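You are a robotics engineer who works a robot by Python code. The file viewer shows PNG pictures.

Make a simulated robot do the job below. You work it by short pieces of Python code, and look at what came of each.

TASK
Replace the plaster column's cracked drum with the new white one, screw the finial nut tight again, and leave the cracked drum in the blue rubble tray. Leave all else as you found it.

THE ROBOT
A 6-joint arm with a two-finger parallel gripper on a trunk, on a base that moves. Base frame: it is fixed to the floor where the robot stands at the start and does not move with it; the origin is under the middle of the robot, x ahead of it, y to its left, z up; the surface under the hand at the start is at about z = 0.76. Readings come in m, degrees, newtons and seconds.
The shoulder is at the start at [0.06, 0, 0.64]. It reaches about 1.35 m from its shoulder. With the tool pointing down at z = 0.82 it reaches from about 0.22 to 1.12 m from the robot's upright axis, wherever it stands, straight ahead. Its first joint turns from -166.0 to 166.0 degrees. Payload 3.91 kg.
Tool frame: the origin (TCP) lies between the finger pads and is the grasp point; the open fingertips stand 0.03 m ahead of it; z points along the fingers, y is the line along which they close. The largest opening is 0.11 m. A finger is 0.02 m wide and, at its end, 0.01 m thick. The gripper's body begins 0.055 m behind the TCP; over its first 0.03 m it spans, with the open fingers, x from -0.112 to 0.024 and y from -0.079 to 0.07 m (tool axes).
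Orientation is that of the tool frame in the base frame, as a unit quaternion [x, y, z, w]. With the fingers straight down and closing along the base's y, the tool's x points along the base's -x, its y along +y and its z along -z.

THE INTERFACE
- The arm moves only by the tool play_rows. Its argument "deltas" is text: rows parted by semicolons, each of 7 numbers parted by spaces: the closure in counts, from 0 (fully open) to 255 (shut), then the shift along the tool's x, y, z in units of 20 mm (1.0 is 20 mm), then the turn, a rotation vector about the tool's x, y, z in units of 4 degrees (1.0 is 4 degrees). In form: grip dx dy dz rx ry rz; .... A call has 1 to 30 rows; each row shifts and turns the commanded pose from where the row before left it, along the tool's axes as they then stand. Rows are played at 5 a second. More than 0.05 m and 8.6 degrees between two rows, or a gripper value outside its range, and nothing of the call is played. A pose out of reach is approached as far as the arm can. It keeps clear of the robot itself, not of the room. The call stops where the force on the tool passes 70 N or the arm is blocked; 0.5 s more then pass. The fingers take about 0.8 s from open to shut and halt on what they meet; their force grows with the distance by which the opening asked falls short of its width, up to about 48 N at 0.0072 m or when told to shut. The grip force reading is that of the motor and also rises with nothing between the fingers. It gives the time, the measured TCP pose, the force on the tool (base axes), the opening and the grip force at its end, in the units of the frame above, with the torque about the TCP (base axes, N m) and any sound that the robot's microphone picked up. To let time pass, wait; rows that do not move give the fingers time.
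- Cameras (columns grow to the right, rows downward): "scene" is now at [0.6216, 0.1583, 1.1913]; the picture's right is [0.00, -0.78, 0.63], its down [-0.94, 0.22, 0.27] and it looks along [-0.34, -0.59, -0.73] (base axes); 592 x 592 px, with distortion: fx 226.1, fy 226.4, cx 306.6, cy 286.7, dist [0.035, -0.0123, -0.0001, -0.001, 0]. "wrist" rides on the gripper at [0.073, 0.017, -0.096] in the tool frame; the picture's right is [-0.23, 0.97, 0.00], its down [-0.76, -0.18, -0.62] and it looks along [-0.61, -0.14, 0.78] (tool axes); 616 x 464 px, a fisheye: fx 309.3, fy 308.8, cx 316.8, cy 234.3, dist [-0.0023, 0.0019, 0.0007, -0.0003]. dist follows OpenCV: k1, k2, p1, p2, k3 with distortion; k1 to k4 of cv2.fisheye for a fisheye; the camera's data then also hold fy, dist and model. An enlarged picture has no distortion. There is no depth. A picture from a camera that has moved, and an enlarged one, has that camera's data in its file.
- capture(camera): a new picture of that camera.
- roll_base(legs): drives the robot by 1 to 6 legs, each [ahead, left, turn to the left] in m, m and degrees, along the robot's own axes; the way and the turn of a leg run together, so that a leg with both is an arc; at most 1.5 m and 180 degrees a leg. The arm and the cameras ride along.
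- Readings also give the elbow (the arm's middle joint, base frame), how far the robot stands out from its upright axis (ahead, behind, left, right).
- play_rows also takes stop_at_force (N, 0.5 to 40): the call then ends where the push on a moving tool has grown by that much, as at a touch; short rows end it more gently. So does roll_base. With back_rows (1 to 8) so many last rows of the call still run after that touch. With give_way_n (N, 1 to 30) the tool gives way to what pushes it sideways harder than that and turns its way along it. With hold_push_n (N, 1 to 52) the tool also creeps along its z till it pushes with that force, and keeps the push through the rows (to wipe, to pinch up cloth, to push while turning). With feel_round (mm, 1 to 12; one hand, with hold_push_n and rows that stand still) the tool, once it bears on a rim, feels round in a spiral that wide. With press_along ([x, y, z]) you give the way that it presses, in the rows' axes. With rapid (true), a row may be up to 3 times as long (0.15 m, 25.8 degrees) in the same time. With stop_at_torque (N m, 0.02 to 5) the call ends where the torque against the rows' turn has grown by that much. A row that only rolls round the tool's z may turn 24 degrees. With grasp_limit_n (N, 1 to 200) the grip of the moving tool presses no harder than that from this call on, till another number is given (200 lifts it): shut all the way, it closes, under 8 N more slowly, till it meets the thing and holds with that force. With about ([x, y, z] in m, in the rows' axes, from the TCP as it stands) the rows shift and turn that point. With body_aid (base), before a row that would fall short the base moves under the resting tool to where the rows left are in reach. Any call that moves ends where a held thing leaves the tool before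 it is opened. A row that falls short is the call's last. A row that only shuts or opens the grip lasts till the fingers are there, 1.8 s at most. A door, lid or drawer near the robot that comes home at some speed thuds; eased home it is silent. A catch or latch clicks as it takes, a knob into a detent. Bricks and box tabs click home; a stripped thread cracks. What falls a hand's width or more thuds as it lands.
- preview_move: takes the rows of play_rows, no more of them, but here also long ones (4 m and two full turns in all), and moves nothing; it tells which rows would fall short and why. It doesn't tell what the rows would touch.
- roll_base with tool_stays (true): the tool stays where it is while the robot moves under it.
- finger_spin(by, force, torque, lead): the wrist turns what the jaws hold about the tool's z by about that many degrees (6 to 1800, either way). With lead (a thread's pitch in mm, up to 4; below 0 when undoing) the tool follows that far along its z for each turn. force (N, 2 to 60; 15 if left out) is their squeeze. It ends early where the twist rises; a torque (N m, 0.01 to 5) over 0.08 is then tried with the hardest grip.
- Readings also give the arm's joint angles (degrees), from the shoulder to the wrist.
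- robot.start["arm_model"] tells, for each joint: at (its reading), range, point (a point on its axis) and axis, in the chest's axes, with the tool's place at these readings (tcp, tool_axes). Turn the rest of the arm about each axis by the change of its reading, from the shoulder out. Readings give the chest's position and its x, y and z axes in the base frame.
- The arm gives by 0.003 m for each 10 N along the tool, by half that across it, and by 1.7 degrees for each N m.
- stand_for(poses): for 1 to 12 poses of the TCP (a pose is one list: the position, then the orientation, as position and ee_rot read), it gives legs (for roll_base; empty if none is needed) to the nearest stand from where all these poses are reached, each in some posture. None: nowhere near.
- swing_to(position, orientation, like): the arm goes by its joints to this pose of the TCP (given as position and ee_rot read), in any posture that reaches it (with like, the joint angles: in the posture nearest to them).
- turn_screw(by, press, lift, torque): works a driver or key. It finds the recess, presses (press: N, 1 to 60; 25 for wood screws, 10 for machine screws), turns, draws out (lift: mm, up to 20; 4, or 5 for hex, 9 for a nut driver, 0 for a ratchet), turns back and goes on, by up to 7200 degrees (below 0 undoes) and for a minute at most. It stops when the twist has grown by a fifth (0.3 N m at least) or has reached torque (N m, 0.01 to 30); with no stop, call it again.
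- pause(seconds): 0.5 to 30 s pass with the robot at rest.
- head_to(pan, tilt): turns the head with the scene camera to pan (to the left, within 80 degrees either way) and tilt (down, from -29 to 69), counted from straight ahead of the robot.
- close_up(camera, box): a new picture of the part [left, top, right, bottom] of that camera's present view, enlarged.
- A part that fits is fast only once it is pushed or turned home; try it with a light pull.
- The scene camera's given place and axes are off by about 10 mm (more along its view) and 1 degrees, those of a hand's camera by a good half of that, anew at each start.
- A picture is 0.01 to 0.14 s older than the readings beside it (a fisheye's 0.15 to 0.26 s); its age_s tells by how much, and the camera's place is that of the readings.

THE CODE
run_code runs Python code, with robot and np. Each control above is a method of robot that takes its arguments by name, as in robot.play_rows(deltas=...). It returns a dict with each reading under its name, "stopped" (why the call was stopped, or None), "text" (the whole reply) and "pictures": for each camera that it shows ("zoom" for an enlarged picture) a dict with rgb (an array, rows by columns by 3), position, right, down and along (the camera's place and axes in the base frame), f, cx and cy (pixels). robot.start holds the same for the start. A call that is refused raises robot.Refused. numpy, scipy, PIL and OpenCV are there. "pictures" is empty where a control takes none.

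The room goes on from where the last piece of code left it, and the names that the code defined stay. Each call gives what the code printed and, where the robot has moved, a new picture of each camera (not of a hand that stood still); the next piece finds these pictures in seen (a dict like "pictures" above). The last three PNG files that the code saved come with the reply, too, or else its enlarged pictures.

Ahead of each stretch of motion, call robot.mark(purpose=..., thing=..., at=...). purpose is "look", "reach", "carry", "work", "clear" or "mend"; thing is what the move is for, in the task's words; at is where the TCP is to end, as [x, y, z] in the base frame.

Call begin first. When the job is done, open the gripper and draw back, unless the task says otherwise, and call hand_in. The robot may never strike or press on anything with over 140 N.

Request:
begin()

```text
The code runs in /workdir/runs/start0.
t: 0.0
position: [0.5495, 0.2251, 1.1449]
ee_rot: [0.0, 1.0, -0.001, 0.0]
force: [0.3, -0.2, 0.6]
wrist_torque: [0.02, 0.0, 0.01]
grip_width: 0.1097
grip_force: 0.2
joint angles: [-24.8, -4.6, 0.0, 87.0, -0.1, 97.4, 24.8]
elbow: [0.059, -0.0017, 1.2357]
robot x, y, heading: [-0.0012, 0.0003, -0.1]
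stands out: [0.665, 0.305, 0.305, 0.305]
chest position: [0.0611, 0.0008, 0.6388]
chest axes: [[1.0, 0.0, -0.0024], [0.0, 1.0, -0.0007], [0.0024, 0.0007, 1.0]]
head pan, tilt: [-38.7, 20.2]
at 0 s; pictures: scene, wrist
```

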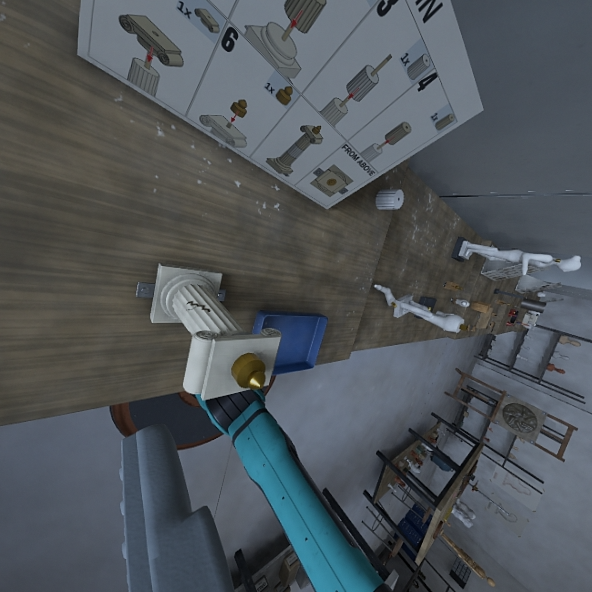

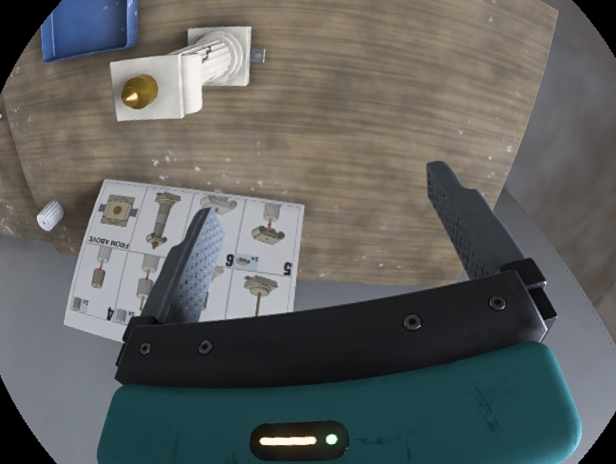

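```python
print(robot.start.keys())
print(robot.start['text'])
print(robot.start['arm_model'])
for k,p in robot.start['pictures'].items():
    print(k,{a:b for a,b in p.items() if a!='rgb'})
from PIL import Image
def sv(p,name):
    Image.fromarray(p['rgb']).save(name)
r=robot.close_up(camera='scene',box=[130,240,330,440]); z1=r['pictures']['zoom']; print(z1['rgb'].shape,{a:b for a,b in z1.items() if a!='rgb'}); sv(z1,'a.png')
r=robot.close_up(camera='scene',box=[70,0,300,230]); z2=r['pictures']['zoom']; sv(z2,'b.png')
r=robot.close_up(camera='scene',box=[250,0,490,240]); z3=r['pictures']['zoom']; sv(z3,'c.png')
```

```text
dict_keys(['stopped', 'text', 't', 'position', 'ee_rot', 'force', 'wrist_torque', 'grip_width', 'grip_force', 'joint angles', 'elbow', 'robot x, y, heading', 'stands out', 'chest position', 'chest axes', 'head pan, tilt', 'pictures', 'arm_model'])
t: 0.0
position: [0.5495, 0.2251, 1.1449]
ee_rot: [0.0, 1.0, -0.001, 0.0]
force: [0.3, -0.2, 0.6]
wrist_torque: [0.02, 0.0, 0.01]
grip_width: 0.1097
grip_force: 0.2
joint angles: [-24.8, -4.6, 0.0, 87.0, -0.1, 97.4, 24.8]
elbow: [0.059, -0.0017, 1.2357]
robot x, y, heading: [-0.0012, 0.0003, -0.1]
stands out: [0.665, 0.305, 0.305, 0.305]
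chest position: [0.0611, 0.0008, 0.6388]
chest axes: [[1.0, 0.0, -0.0024], [0.0, 1.0, -0.0007], [0.0024, 0.0007, 1.0]]
head pan, tilt: [-38.7, 20.2]
{'at': [-24.79, -4.56, 0.0, 87.04, -0.07, 97.42, 24.76], 'range': [[-164.0, 164.0], [-84.0, 118.0], [0.0, 0.0], [2.0, 147.0], [-164.0, 164.0], [-115.0, 115.0], [-172.0, 172.0]], 'point': [[-0.0012, -0.0003, -0.1493], [-0.0016, -0.0004, 0.0007], [-0.0148, -0.0065, 0.1779], [-0.0039, -0.0013, 0.5953], [0.148, 0.0689, 0.6644], [0.4828, 0.2236, 0.7141], [0.4831, 0.2236, 0.6441]], 'axis': [[0.0024, 0.0007, -1.0], [-0.4193, 0.9078, -0.0004], [0.0, 0.0, 0.0], [-0.4193, 0.9078, -0.0004], [0.8997, 0.4156, 0.1334], [-0.4192, 0.9079, -0.0017], [0.0046, 0.0003, -1.0]], 'slides': [False, False, False, False, False, False, False], 'tcp': [0.4837, 0.2236, 0.5091], 'tool_axes': [[-1.0, -0.0005, -0.0046], [-0.0005, 1.0, 0.0003], [0.0046, 0.0003, -1.0]]}
scene {'position': array([0.6216, 0.1583, 1.1913]), 'right': array([ 5.000e-04, -7.801e-01,  6.256e-01]), 'down': array([-0.9387,  0.2153,  0.2693]), 'along': array([-0.3448, -0.5874, -0.7322]), 'f': 226.1, 'cx': 306.6, 'cy': 286.7, 'fy': 226.4, 'dist': array([ 0.035 , -0.0123, -0.0001, -0.001 ,  0.    ]), 'model': 'radial', 'age_s': 0.05}
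wrist {'position': array([0.4763, 0.2409, 1.2421]), 'right': array([ 0.2262,  0.974 , -0.0014]), 'down': array([ 0.762 , -0.1761,  0.6232]), 'along': array([ 0.6067, -0.142 , -0.7821]), 'f': 309.3, 'cx': 316.8, 'cy': 234.3, 'fy': 308.8, 'dist': array([-0.0023,  0.0019,  0.0007, -0.0003]), 'model': 'fisheye', 'age_s': 0.18}
(592, 592, 3) {'position': array([0.6216, 0.1583, 1.1913]), 'right': array([ 5.000e-04, -7.801e-01,  6.256e-01]), 'down': array([-0.9387,  0.2153,  0.2693]), 'along': array([-0.3448, -0.5874, -0.7322]), 'f': 677.3, 'cx': 520.3, 'cy': 139.3, 'age_s': 0.05}
at 0 s; pictures: a.png, b.png, c.png
```

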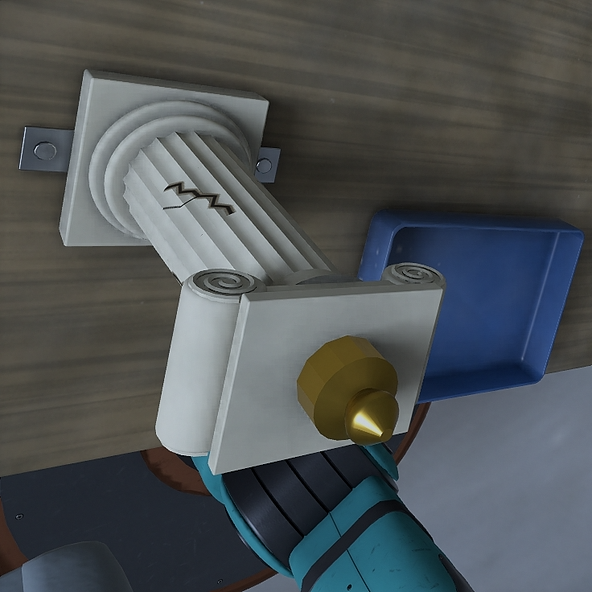

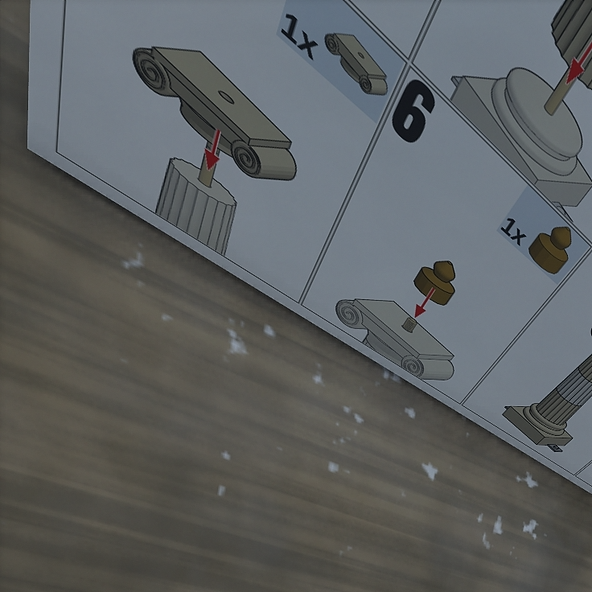

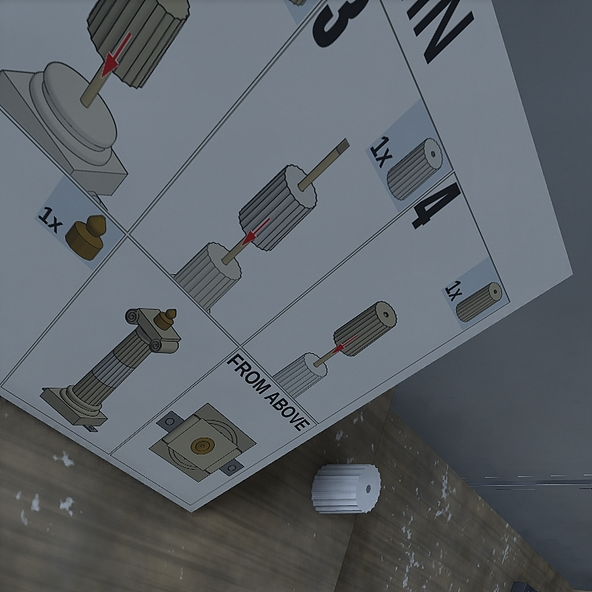

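```python
def info(p): print({a:(np.round(b,4).tolist() if isinstance(b,np.ndarray) else b) for a,b in p.items() if a!='rgb'},p['rgb'].shape)
def zoom(cam,box,name=None):
    p=robot.close_up(camera=cam,box=box)['pictures']['zoom']
    if name: sv(p,name)
    return p
w1=zoom('wrist',[95,0,275,135],'a.png'); info(w1)
w2=zoom('wrist',[20,160,320,385],'b.png'); info(w2)
w3=zoom('wrist',[0,0,160,120],'c.png'); info(w3)
```

```text
{'position': [0.4763, 0.2409, 1.2421], 'right': [0.2262, 0.974, -0.0014], 'down': [0.762, -0.1761, 0.6232], 'along': [0.6067, -0.142, -0.7821], 'f': 592.5, 'cx': 699.2, 'cy': 777.1, 'age_s': 0.18} (616, 616, 3)
{'position': [0.4763, 0.2409, 1.2421], 'right': [0.2262, 0.974, -0.0014], 'down': [0.762, -0.1761, 0.6232], 'along': [0.6067, -0.142, -0.7821], 'f': 370.4, 'cx': 611.7, 'cy': 220.7, 'age_s': 0.18} (616, 616, 3)
{'position': [0.4763, 0.2409, 1.2421], 'right': [0.2262, 0.974, -0.0014], 'down': [0.762, -0.1761, 0.6232], 'along': [0.6067, -0.142, -0.7821], 'f': 358.9, 'cx': 769.4, 'cy': 769.4, 'age_s': 0.18} (616, 616, 3)
at 0 s; pictures: a.png, b.png, c.png
```

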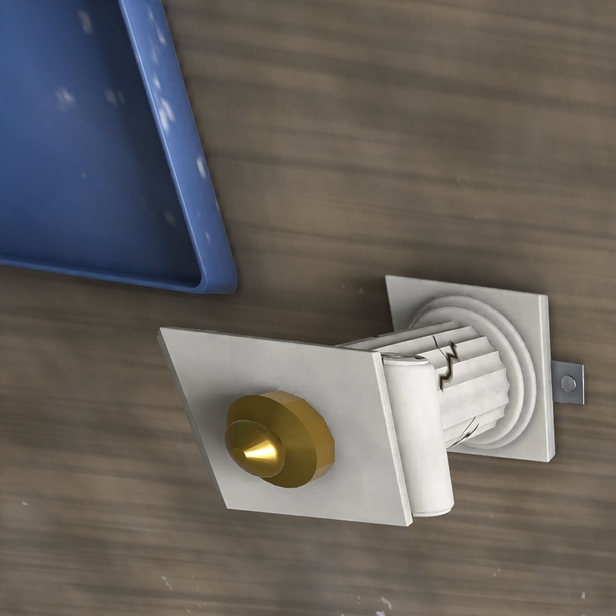

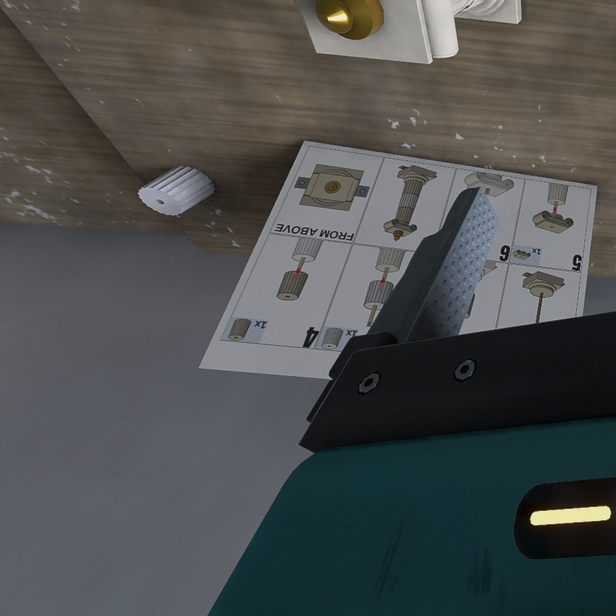

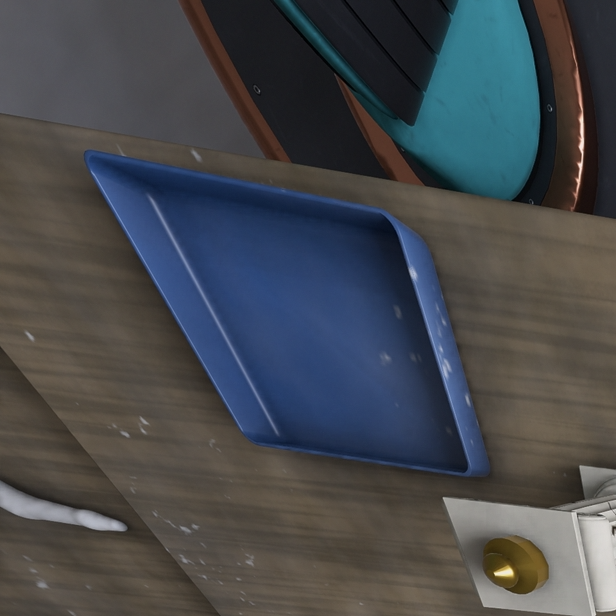

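```python
import cv2
from scipy.spatial.transform import Rotation as Rot
def Rc(p): return np.array([p['right'],p['down'],p['along']]).T
def ray(p,u,v):
    fy=p.get('fy',p['f']); K=np.array([[p['f'],0,p['cx']],[0,fy,p['cy']],[0,0,1.]])
    pt=np.array([[[u,v]]],float)
    m=p.get('model')
    if m=='fisheye': x,y=cv2.fisheye.undistortPoints(pt,K,np.array(p['dist'],float))[0,0]
    elif m=='radial': x,y=cv2.undistortPoints(pt,K,np.array(p['dist'],float))[0,0]
    else: x,y=(u-p['cx'])/p['f'],(v-p['cy'])/fy
    d=Rc(p)@np.array([x,y,1.]); return np.array(p['position']),d/np.linalg.norm(d)
def proj(p,X):
    X=np.atleast_2d(np.array(X,float)); c=(X-p['position'])@Rc(p)
    fy=p.get('fy',p['f']); K=np.array([[p['f'],0,p['cx']],[0,fy,p['cy']],[0,0,1.]])
    m=p.get('model')
    if m=='fisheye': o=cv2.fisheye.projectPoints(c[None],np.zeros(3),np.zeros(3),K,np.array(p['dist'],float))[0][0]
    elif m=='radial': o=cv2.projectPoints(c,np.zeros(3),np.zeros(3),K,np.array(p['dist'],float))[0][:,0]
    else: o=np.c_[p['f']*c[:,0]/c[:,2]+p['cx'],fy*c[:,1]/c[:,2]+p['cy']]
    return o
def tri(*obs):
    A=np.zeros((3,3));b=np.zeros(3);L=[]
    for p,u,v in obs:
        o,d=ray(p,u,v);M=np.eye(3)-np.outer(d,d);A+=M;b+=M@o;L.append((o,M))
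    X=np.linalg.solve(A,b); return np.round(X,4),[round(float(np.linalg.norm(M@(X-o))),4) for o,M in L]
def onz(p,u,v,z):
    o,d=ray(p,u,v); return np.round(o+d*(z-o[2])/d[2],4)
print('tip',tri((z1,381,433),(w1,247,454)))
print('base c +x+y',tri((z1,90,76),(w1,547,460)))
print('base c -x+y',tri((z1,65,245),(w1,540,295)))
print('screw +y',tri((z1,45,151),(w1,567,383)))
print('abacus +x+y',tri((z1,246,293),(w1,405,526)))
print('abacus -x+y',tri((z1,214,473),(w1,372,353)))
print('abacus +x-y',tri((z1,444,289),(w1,227,508)))
print('new drum hole',tri((z3,368,489),(w2,161,201)))
print('tray corner +x+y',tri((z1,383,216),(w1,200,287)))
print('sheet corner',tri((z3,191,512),(w2,303,141)))
def view(p,target,fov=30,up=(0,0,1),n=700):
    # re-render picture p looking at target, world-up up
    a=np.array(target)-p['position'];a/=np.linalg.norm(a)
    r=np.cross(a,up);r/=np.linalg.norm(r);d=np.cross(a,r)
    f=n/2/np.tan(np.radians(fov/2))
    q=dict(position=p['position'],right=r,down=d,along=a,f=f,cx=n/2,cy=n/2)
    uu,vv=np.meshgrid(np.arange(n),np.arange(n))
    D=(uu.ravel()[:,None]-n/2)/f*r+(vv.ravel()[:,None]-n/2)/f*d+a
    m=proj(p,p['position']+D).reshape(n,n,2).astype(np.float32)
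    q['rgb']=cv2.remap(p['rgb'],m[...,0],m[...,1],cv2.INTER_CUBIC)
    return q
z4=zoom('scene',[150,255,250,355],'a.png')
w4=zoom('wrist',[170,10,270,110],'b.png')
z5=zoom('scene',[255,110,355,210],'c.png')
```

```text
tip (array([0.4787, 0.098 , 1.0466]), [0.0043, 0.0043])
base c +x+y (array([0.5329, 0.1201, 0.792 ]), [0.0006, 0.0006])
base c -x+y (array([0.4501, 0.1499, 0.8014]), [0.0021, 0.0021])
screw +y (array([0.4949, 0.1465, 0.7806]), [0.0011, 0.0011])
abacus +x+y (array([0.5137, 0.1168, 1.0107]), [0.002, 0.002])
abacus -x+y (array([0.4636, 0.1357, 1.0163]), [0.0032, 0.0032])
abacus +x-y (array([0.4929, 0.0559, 1.0144]), [0.0045, 0.0045])
new drum hole (array([ 0.6295, -0.4534,  0.8214]), [0.0068, 0.0068])
tray corner +x+y (array([ 0.4031, -0.0391,  0.793 ]), [0.0026, 0.0026])
sheet corner (array([ 0.6086, -0.24  ,  0.7672]), [0.0039, 0.0039])
at 0 s; pictures: a.png, b.png, c.png
```

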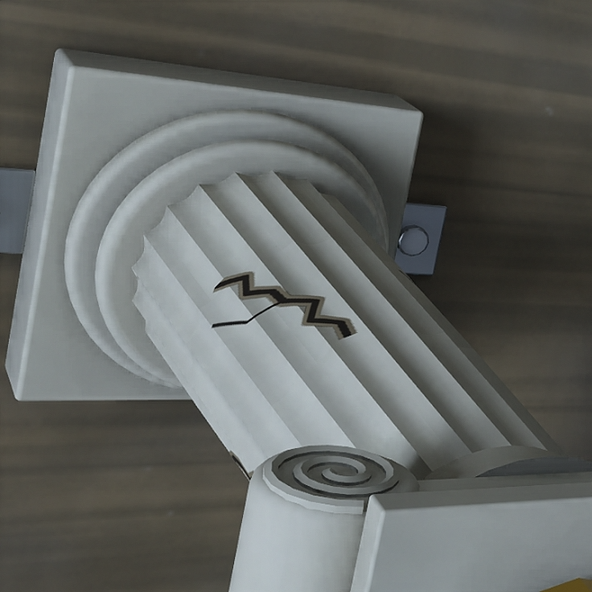

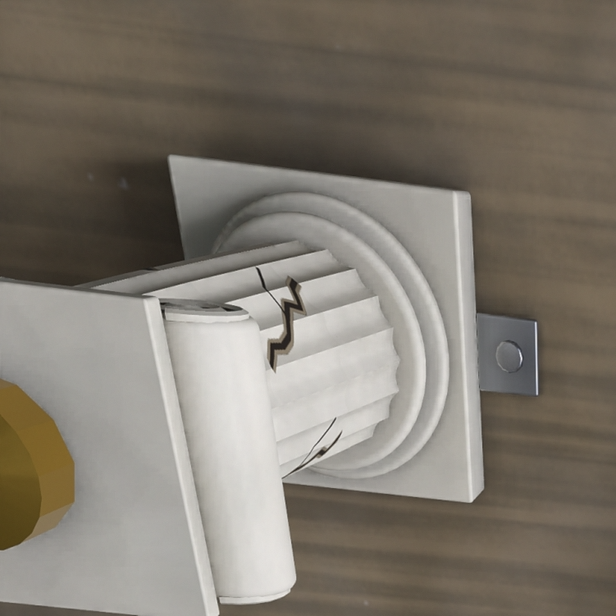

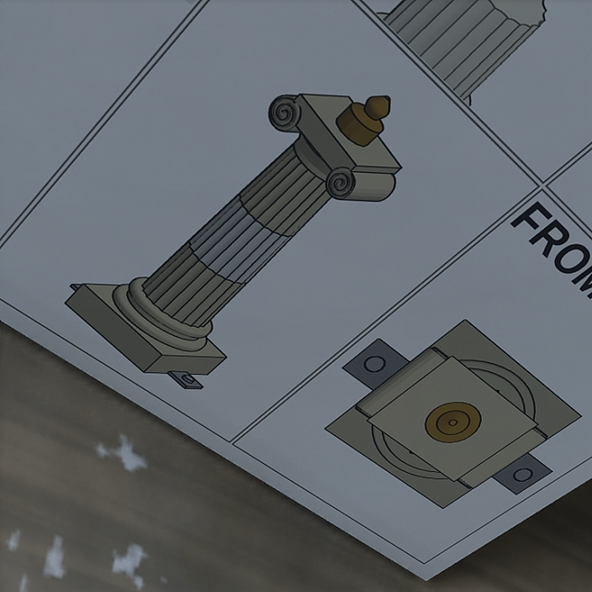

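```python
import pickle,time
state={'r':robot.start}
def pose(r=None):
    r=r or state['r']; return np.array(r['position'],float),Rot.from_quat(r['ee_rot'])
stations=[]
def tiles(cam):
    W,H=(592,592) if cam=='scene' else (616,464)
    out=[]
    s=200 if cam=='scene' else 170
    for y in np.linspace(0,H-s,3 if cam=='wrist' else 3):
        for x in np.linspace(0,W-s,4 if cam=='wrist' else 3):
            try: out.append(zoom(cam,[int(x),int(y),int(x+s),int(y+s)]))
            except robot.Refused as e: print('ref',e)
    return out
def station(name):
    S={'name':name}
    for cam in ('scene','wrist'):
        c=robot.capture(camera=cam)
        S[cam]=c['pictures'][cam]; S[cam+'_t']=tiles(cam)
    S['pose']=pose(); stations.append(S); return S
t0=time.time(); S0=station('start'); print(time.time()-t0)
c=robot.capture(camera='scene'); print(c['text'])
for p in S0['wrist_t']: print(p['f'],p['cx'],p['cy'],p['rgb'].shape)
q=view(S0['scene'],[0.5,-0.15,0.8],fov=110,n=900); sv(q,'a.png')
# top-down map of the table
def topmap(pics,z=0.76,xr=(0.15,0.95),yr=(-0.65,0.75),res=0.0012):
    xs=np.arange(xr[1],xr[0],-res); ys=np.arange(yr[1],yr[0],-res)
    Y,X=np.meshgrid(ys,xs); P=np.c_[X.ravel(),Y.ravel(),np.full(X.size,z)]
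    out=np.zeros(X.shape+(3,),np.uint8)
    for p in pics:
        m=proj(p,P).reshape(X.shape+(2,)).astype(np.float32)
        dd=(P-p['position']); fr=((dd@p['along'])/np.linalg.norm(dd,axis=1)>0.3).reshape(X.shape)
        h,w=p['rgb'].shape[:2]
        ok=fr&(m[...,0]>=0)&(m[...,0]<w-1)&(m[...,1]>=0)&(m[...,1]<h-1)
        im=cv2.remap(p['rgb'],m[...,0],m[...,1],cv2.INTER_LINEAR); out[ok]=im[ok]
    for x in np.arange(np.ceil(xr[0]*10)/10,xr[1],0.1):
        r=int((xr[1]-x)/res); cv2.line(out,(0,r),(out.shape[1],r),(255,255,0),1); cv2.putText(out,'%.1f'%x,(2,r-2),0,0.45,(255,255,0))
    for y in np.arange(np.ceil(yr[0]*10)/10,yr[1],0.1):
        c=int((yr[1]-y)/res); cv2.line(out,(c,0),(c,out.shape[0]),(255,255,0),1); cv2.putText(out,'%.1f'%y,(c+2,12),0,0.45,(255,255,0))
    return out
Image.fromarray(topmap([S0['wrist']])).save('b.png')
Image.fromarray(topmap(S0['scene_t'])).save('c.png')
```

```text
26.707532167434692
taken
321.6 689.5 689.5 (616, 616, 3)
693.6 580.3 762.4 (616, 616, 3)
723.0 90.7 768.9 (616, 616, 3)
320.9 -72.3 687.9 (616, 616, 3)
507.1 876.3 314.8 (616, 616, 3)
975.1 611.7 316.5 (616, 616, 3)
999.8 68.4 316.5 (616, 616, 3)
572.4 -254.3 315.1 (616, 616, 3)
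318.8 683.5 -67.8 (616, 616, 3)
708.5 582.9 -138.8 (616, 616, 3)
738.1 88.9 -144.9 (616, 616, 3)
318.1 -66.4 -66.4 (616, 616, 3)
at 0 s; pictures: a.png, b.png, c.png
```

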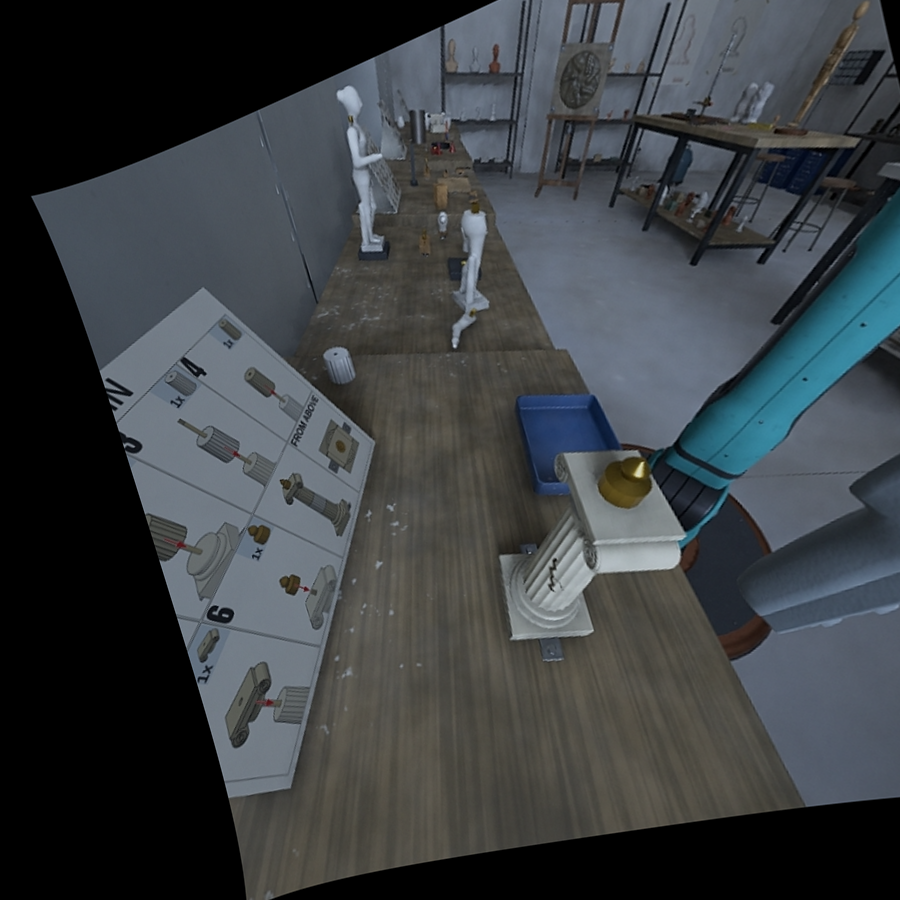

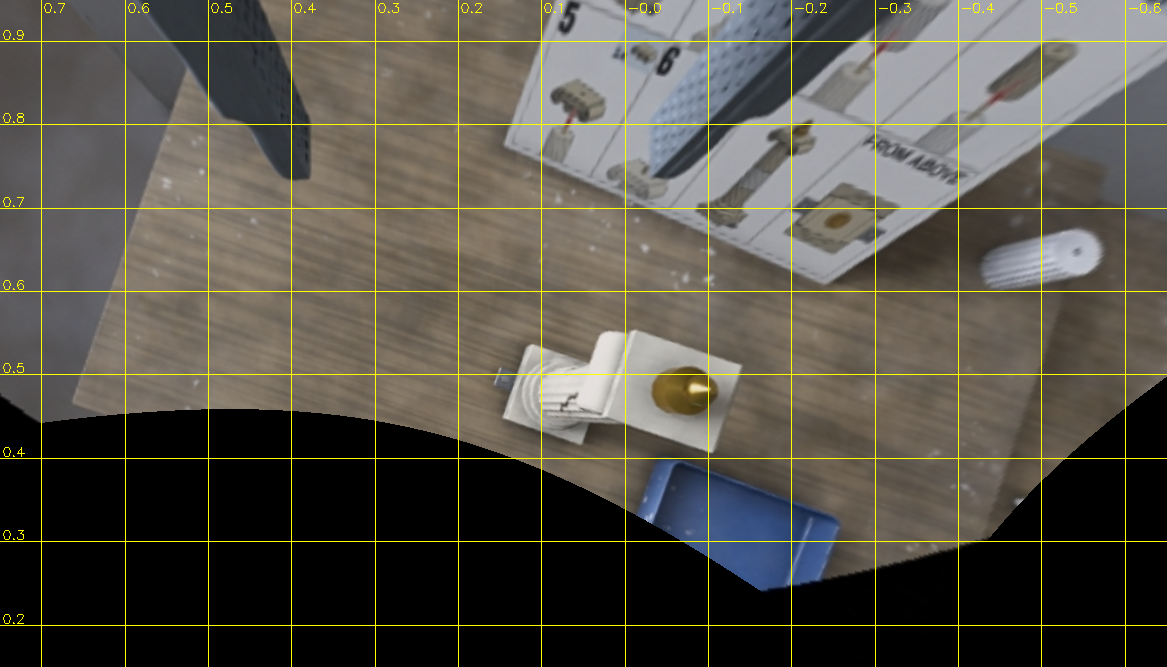

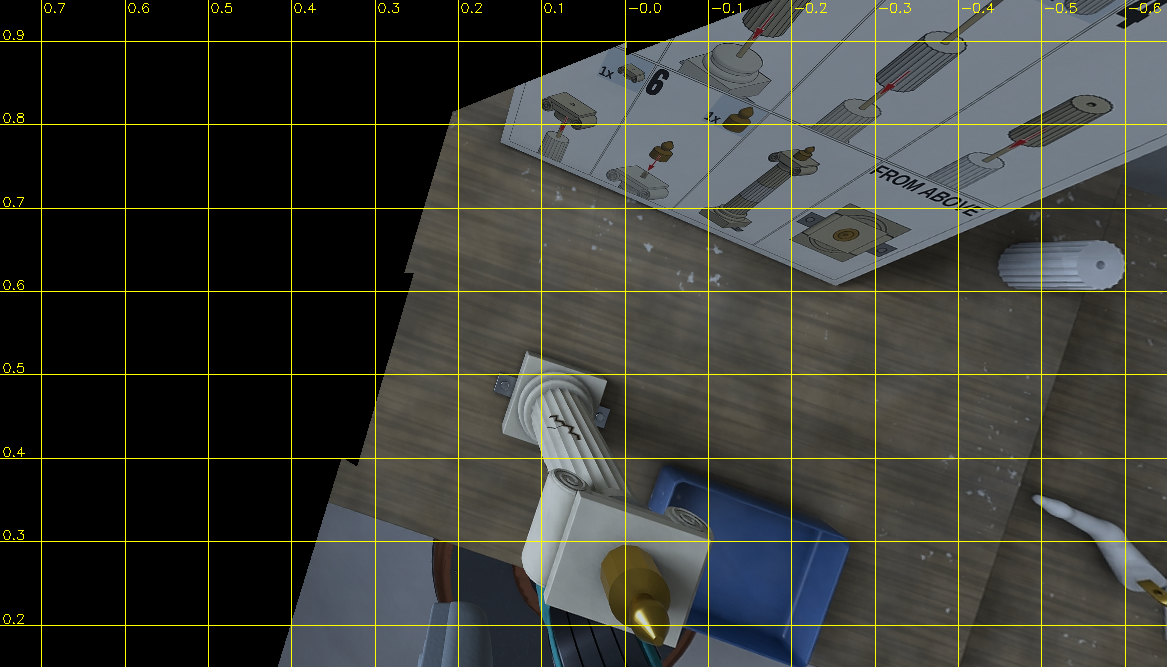

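```python
def show(r):
    state['r']=r
    print('\n'.join(l for l in r['text'].split('\n') if not l.startswith(('chest','stands out','head pan','robot x'))))
    return r
robot.mark(purpose='look',thing='finial nut',at=list(robot.start['position']))
r=show(robot.head_to(pan=30,tilt=28))
for k,p in r['pictures'].items(): info(p)
```

```text
t: 1.8
position: [0.5497, 0.2249, 1.1446]
ee_rot: [0.0, 1.0, -0.001, -0.001]
force: [-0.4, -0.4, 0.3]
wrist_torque: [0.02, 0.01, 0.01]
grip_width: 0.1097
grip_force: 0.0
joint angles: [-24.8, -4.5, 0.0, 87.0, -0.1, 97.5, 24.7]
elbow: [0.059, -0.0017, 1.2357]
at 2 s; pictures: scene, wrist
```

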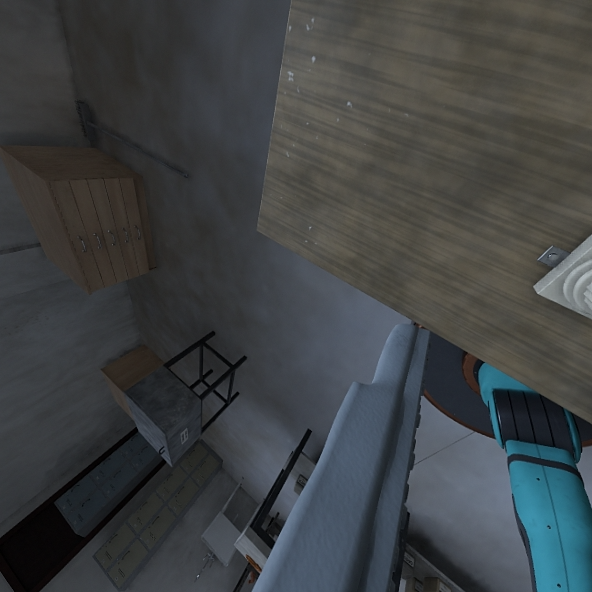

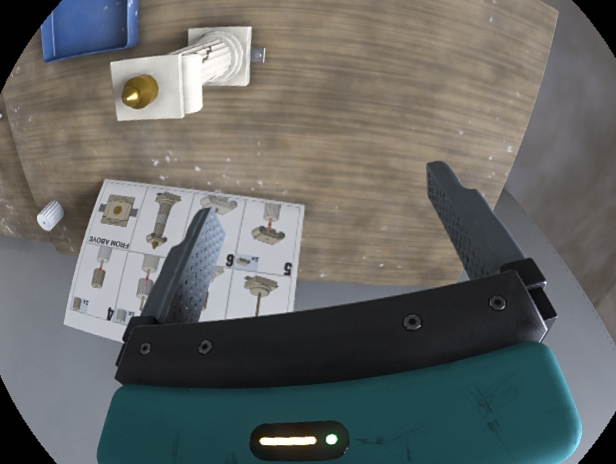

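```python
def intool(p,r=None):
    P,R=pose(r); M=R.as_matrix()
    return dict(pos=np.round(M.T@(p['position']-P),4),right=np.round(M.T@p['right'],4),down=np.round(M.T@p['down'],4),along=np.round(M.T@p['along'],4))
for k,p in seen.items(): info(p); print(intool(p))
print(intool(robot.start['pictures']['scene'],robot.start))
print(r['head pan, tilt'])
P,R=pose()
print(proj(seen['scene'],P+R.apply([[0,-0.055,0.03],[0,0.055,0.03],[0,0,0.03],[0,0,0]])))
print(proj(seen['wrist'],P+R.apply([[0,-0.055,0.03],[0,0.055,0.03],[0,0,0.03],[0,0,0]])))
```

```text
{'position': [0.6073, 0.2775, 1.1842], 'right': [-0.0002, -0.8662, -0.4996], 'down': [-0.8826, -0.2347, 0.4073], 'along': [-0.4701, 0.441, -0.7645], 'f': 226.1, 'cx': 306.6, 'cy': 286.7, 'fy': 226.4, 'dist': [0.035, -0.0123, -0.0001, -0.001, 0.0], 'model': 'radial', 'age_s': 0.025} (592, 592, 3)
{'pos': array([-0.0575,  0.0525, -0.0398]), 'right': array([-8.000e-04, -8.652e-01,  5.013e-01]), 'down': array([ 0.8834, -0.2355, -0.4051]), 'along': array([0.4686, 0.4425, 0.7646])}
{'position': [0.4765, 0.2407, 1.2419], 'right': [0.2261, 0.9741, -0.0023], 'down': [0.7626, -0.1756, 0.6226], 'along': [0.606, -0.1425, -0.7826], 'f': 309.3, 'cx': 316.8, 'cy': 234.3, 'fy': 308.8, 'dist': [-0.0023, 0.0019, 0.0007, -0.0003], 'model': 'fisheye', 'age_s': 0.188} (464, 616, 3)
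{'pos': array([ 0.0734,  0.0156, -0.0972]), 'right': array([-2.261e-01,  9.741e-01, -1.000e-04]), 'down': array([-0.7614, -0.1768, -0.6238]), 'along': array([-0.6076, -0.1409,  0.7817])}
{'pos': array([-0.0721, -0.0669, -0.0463]), 'right': array([-5.000e-04, -7.813e-01, -6.240e-01]), 'down': array([ 0.9387,  0.2148, -0.2697]), 'along': array([ 0.3448, -0.5859,  0.7334])}
[30.1, 28.0]
[[-1574.35176485  -416.47221768]
 [  398.26053228   348.12617825]
 [  628.03945572   426.6056322 ]
 [  655.92363672   539.30716183]]
[[215.88111764 213.12623135]
 [432.01245519 170.62534831]
 [319.70097312 190.88185152]
 [320.2854858  229.31442563]]
at 2 s; pictures: none, as the robot has not moved
```

```python
r=show(robot.head_to(pan=0,tilt=28))
S1=station('start_h0')
print(intool(S1['scene']))
sv(S1['scene'],'a.png')
```

```text
t: 3.1
position: [0.5497, 0.2249, 1.1446]
ee_rot: [0.0, 1.0, -0.001, -0.001]
force: [0.4, -0.5, 0.6]
wrist_torque: [-0.02, 0.02, 0.02]
grip_width: 0.1097
grip_force: 0.1
joint angles: [-24.8, -4.5, 0.0, 87.0, -0.1, 97.5, 24.7]
elbow: [0.059, -0.0017, 1.2357]
{'pos': array([-0.0575,  0.    , -0.0257]), 'right': array([-4.e-04, -1.e+00, -1.e-04]), 'down': array([ 8.835e-01, -3.000e-04, -4.683e-01]), 'along': array([ 4.683e-01, -2.000e-04,  8.835e-01])}
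at 3 s; pictures: scene, wrist, a.png
```

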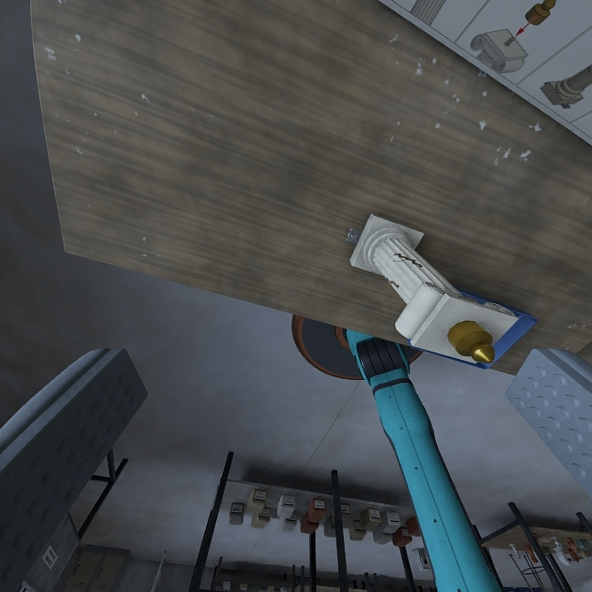

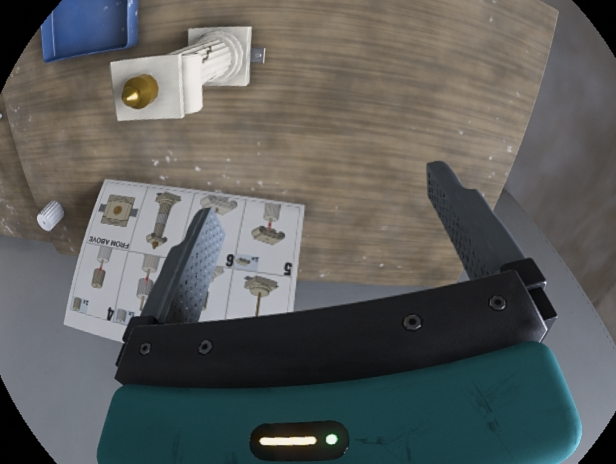

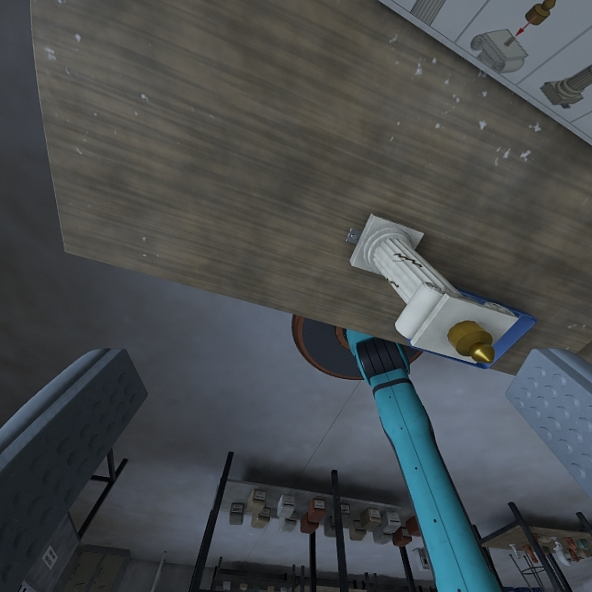

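```python
RD=Rot.from_quat([0,1,0,0])
def ori(yaw,a=0):
    # yaw about world z from the default; a = lean that raises the tool's +x side
    return Rot.from_euler('z',yaw,degrees=True)*RD*Rot.from_euler('y',a,degrees=True)
def cnt(w): return float(np.clip(255*(1-w/0.11),0,255))
cmd={'p':pose()[0],'R':pose()[1],'g':0.0}
def resync():
    cmd['p'],cmd['R']=pose()
def mkrows(samples):
    p,R=cmd['p'],cmd['R'];rows=[]
    for q,S,g in samples:
        d=R.inv().apply(q-p)/0.02; w=np.degrees((R.inv()*S).as_rotvec())/4
        rows.append('%d '%round(g)+' '.join('%.5f'%v for v in (*d,*w))); p,R=q,S
    return '; '.join(rows)
def path(wps,v=0.18,w=35,blend=0.03,acc=0.5,gwin=(0,0.7),g=None):
    # wps: list of (pos,Rot[,speed]); corners are rounded, speed is ramped
    Ps=[cmd['p']]+[np.array(x[0],float) for x in wps]; Rs=[cmd['R']]+[x[1] for x in wps]
    Vs=[x[2] if len(x)>2 else v for x in wps]
    dt=0.01;P=[];Q=[]
    for i in range(len(wps)):
        rv=(Rs[i].inv()*Rs[i+1]).as_rotvec()
        T=max(np.linalg.norm(Ps[i+1]-Ps[i])/Vs[i],np.degrees(np.linalg.norm(rv))/w,0.02)
        for s in np.arange(1,int(np.ceil(T/dt))+1)/np.ceil(T/dt):
            P.append(Ps[i]+s*(Ps[i+1]-Ps[i])); Q.append((Rs[i]*Rot.from_rotvec(rv*s)).as_quat())
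    k=max(1,int(acc/dt))
    P=np.array([Ps[0]]*k+P+[Ps[-1]]*(k-1)); Q=np.array([Rs[0].as_quat()]*k+Q+[Rs[-1].as_quat()]*(k-1))
    for i in range(1,len(Q)):
        if Q[i]@Q[i-1]<0: Q[i]*=-1
    sm=lambda A:np.array([np.convolve(A[:,j],np.ones(k)/k,'valid') for j in range(A.shape[1])]).T
    P,Q=sm(P),sm(Q)
    n=int(np.ceil((len(P)-1)*dt/0.2)); idx=np.round(np.arange(1,n+1)/n*(len(P)-1)).astype(int)
    g0=cmd['g']; g=g0 if g is None else g
    return [(P[j],Rot.from_quat(Q[j]),g0+(g-g0)*np.clip(((i+1)/n-gwin[0])/(gwin[1]-gwin[0]),0,1)) for i,j in enumerate(idx)]
def play(samples,quiet=False,**kw):
    r=None
    for i in range(0,len(samples),30):
        ch=samples[i:i+30]
        r=robot.play_rows(deltas=mkrows(ch),**kw); state['r']=r
        cmd['p'],cmd['R'],cmd['g']=ch[-1]
        if r['stopped']:
            print('STOPPED',r['stopped']); resync(); break
    if not quiet: show(r)
    P,R=pose(); print('err mm',np.round((P-cmd['p'])*1000,1),'deg',np.round(np.degrees((R*cmd['R'].inv()).as_rotvec()),2))
    return r
def preview(samples):
    s=samples if len(samples)<=30 else [samples[int(i)] for i in np.linspace(0,len(samples)-1,30)]
    print(len(samples),'rows;',robot.preview_move(deltas=mkrows(s))['text'])
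def grip(g,n=1,**kw): return play([(cmd['p'],cmd['R'],g)]*n,**kw)
print(ori(0,33).as_matrix().round(2))
tg=[0.478,0.092,1.10]
s=path([(tg,ori(-19))],g=cnt(0.055)); preview(s)
robot.mark(purpose='reach',thing='finial nut',at=tg)
play(s)
S2=station('above_nut')
```

```text
[[-0.84  0.   -0.54]
 [ 0.    1.    0.  ]
 [ 0.54  0.   -0.84]]
7 rows; every row is in reach
t: 5.6
position: [0.4752, 0.0915, 1.102]
ee_rot: [0.164, 0.986, -0.001, -0.001]
force: [0.1, 0.0, 0.3]
wrist_torque: [-0.02, -0.03, -0.01]
grip_width: 0.0551
grip_force: 0.0
joint angles: [-12.6, -16.0, 0.0, 101.9, 0.0, 94.1, 31.4]
elbow: [-0.0557, -0.0268, 1.2236]
joints allow a turn about the tool's z of: [140.0, -200.0]
err mm [-2.8 -0.5  2. ] deg [-0.09  0.13  0.11]
at 6 s; pictures: scene, wrist, 084_zoom.png, 085_zoom.png, 086_zoom.png
```

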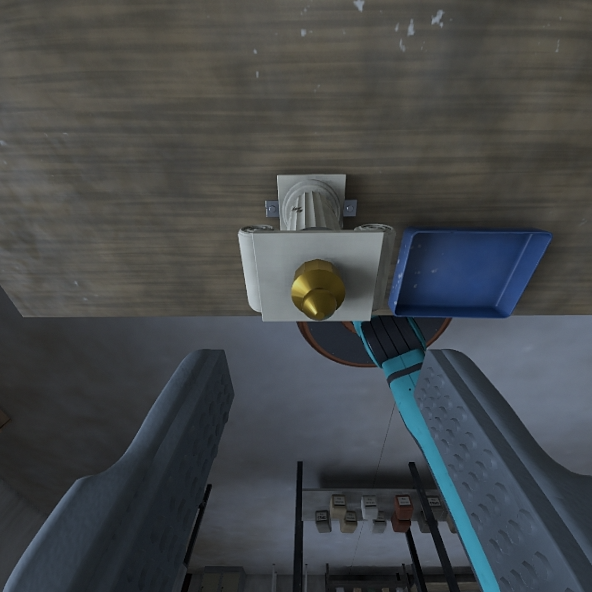

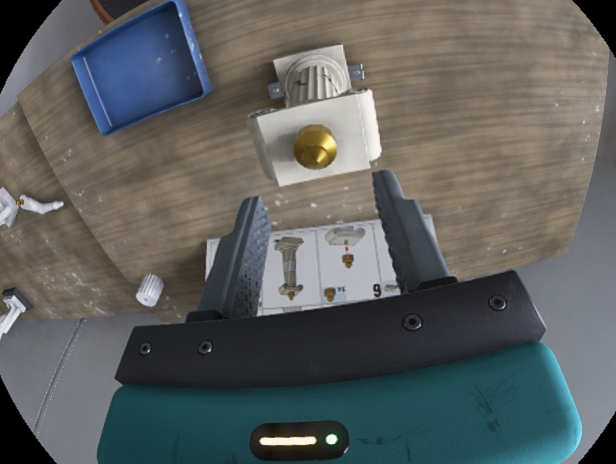

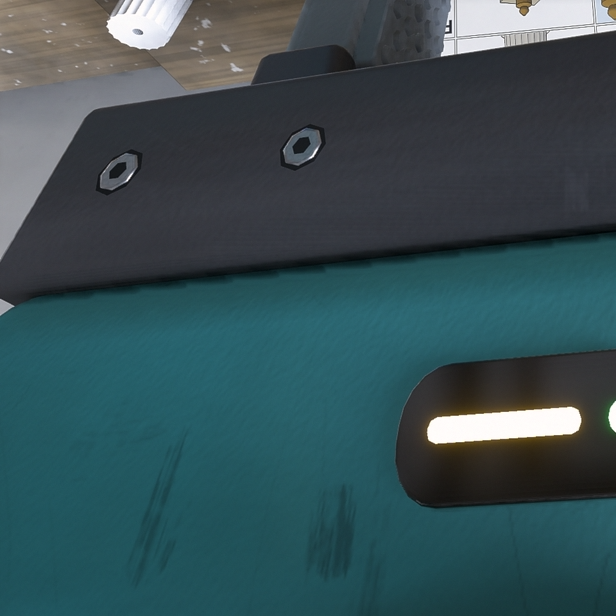

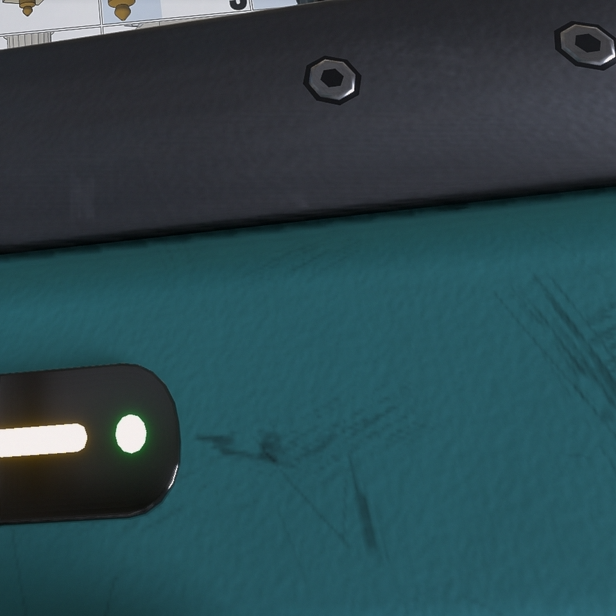

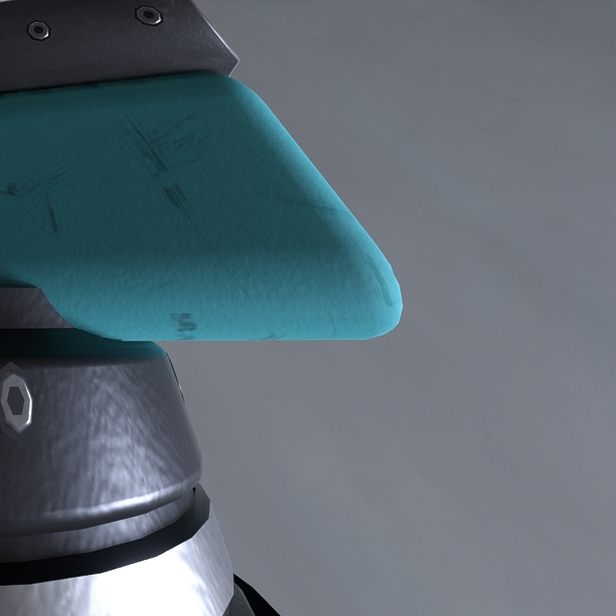

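```python
A1=zoom('scene',[230,165,400,335],'a.png')
A2=zoom('wrist',[240,40,390,190],'b.png')
A3=zoom('scene',[170,330,270,430]);A4=zoom('scene',[390,330,490,430])
A5=zoom('wrist',[215,180,295,260]);A6=zoom('wrist',[350,155,430,235])
def grid(ps,name,cols=2):
    ims=[p['rgb'] if isinstance(p,dict) else p for p in ps]; n=620
    rows=(len(ims)+cols-1)//cols
    o=np.zeros((rows*n,cols*n,3),np.uint8)
    for i,im in enumerate(ims): o[(i//cols)*n:(i//cols)*n+im.shape[0],(i%cols)*n:(i%cols)*n+im.shape[1]]=im
    Image.fromarray(o).save(name)
grid([A3,A4,A5,A6],'c.png')
print(intool(S2['scene']),intool(S2['wrist']))
```

```text
{'pos': array([-0.0577,  0.0009, -0.0246]), 'right': array([-6.000e-04, -9.999e-01,  8.000e-04]), 'down': array([ 0.8831, -0.0009, -0.4692]), 'along': array([4.692e-01, 5.000e-04, 8.831e-01])} {'pos': array([ 0.0721,  0.0171, -0.0965]), 'right': array([-0.2268,  0.974 , -0.0029]), 'down': array([-0.7623, -0.1793, -0.6219]), 'along': array([-0.6063, -0.1388,  0.783 ])}
at 6 s; pictures: a.png, b.png, c.png
```

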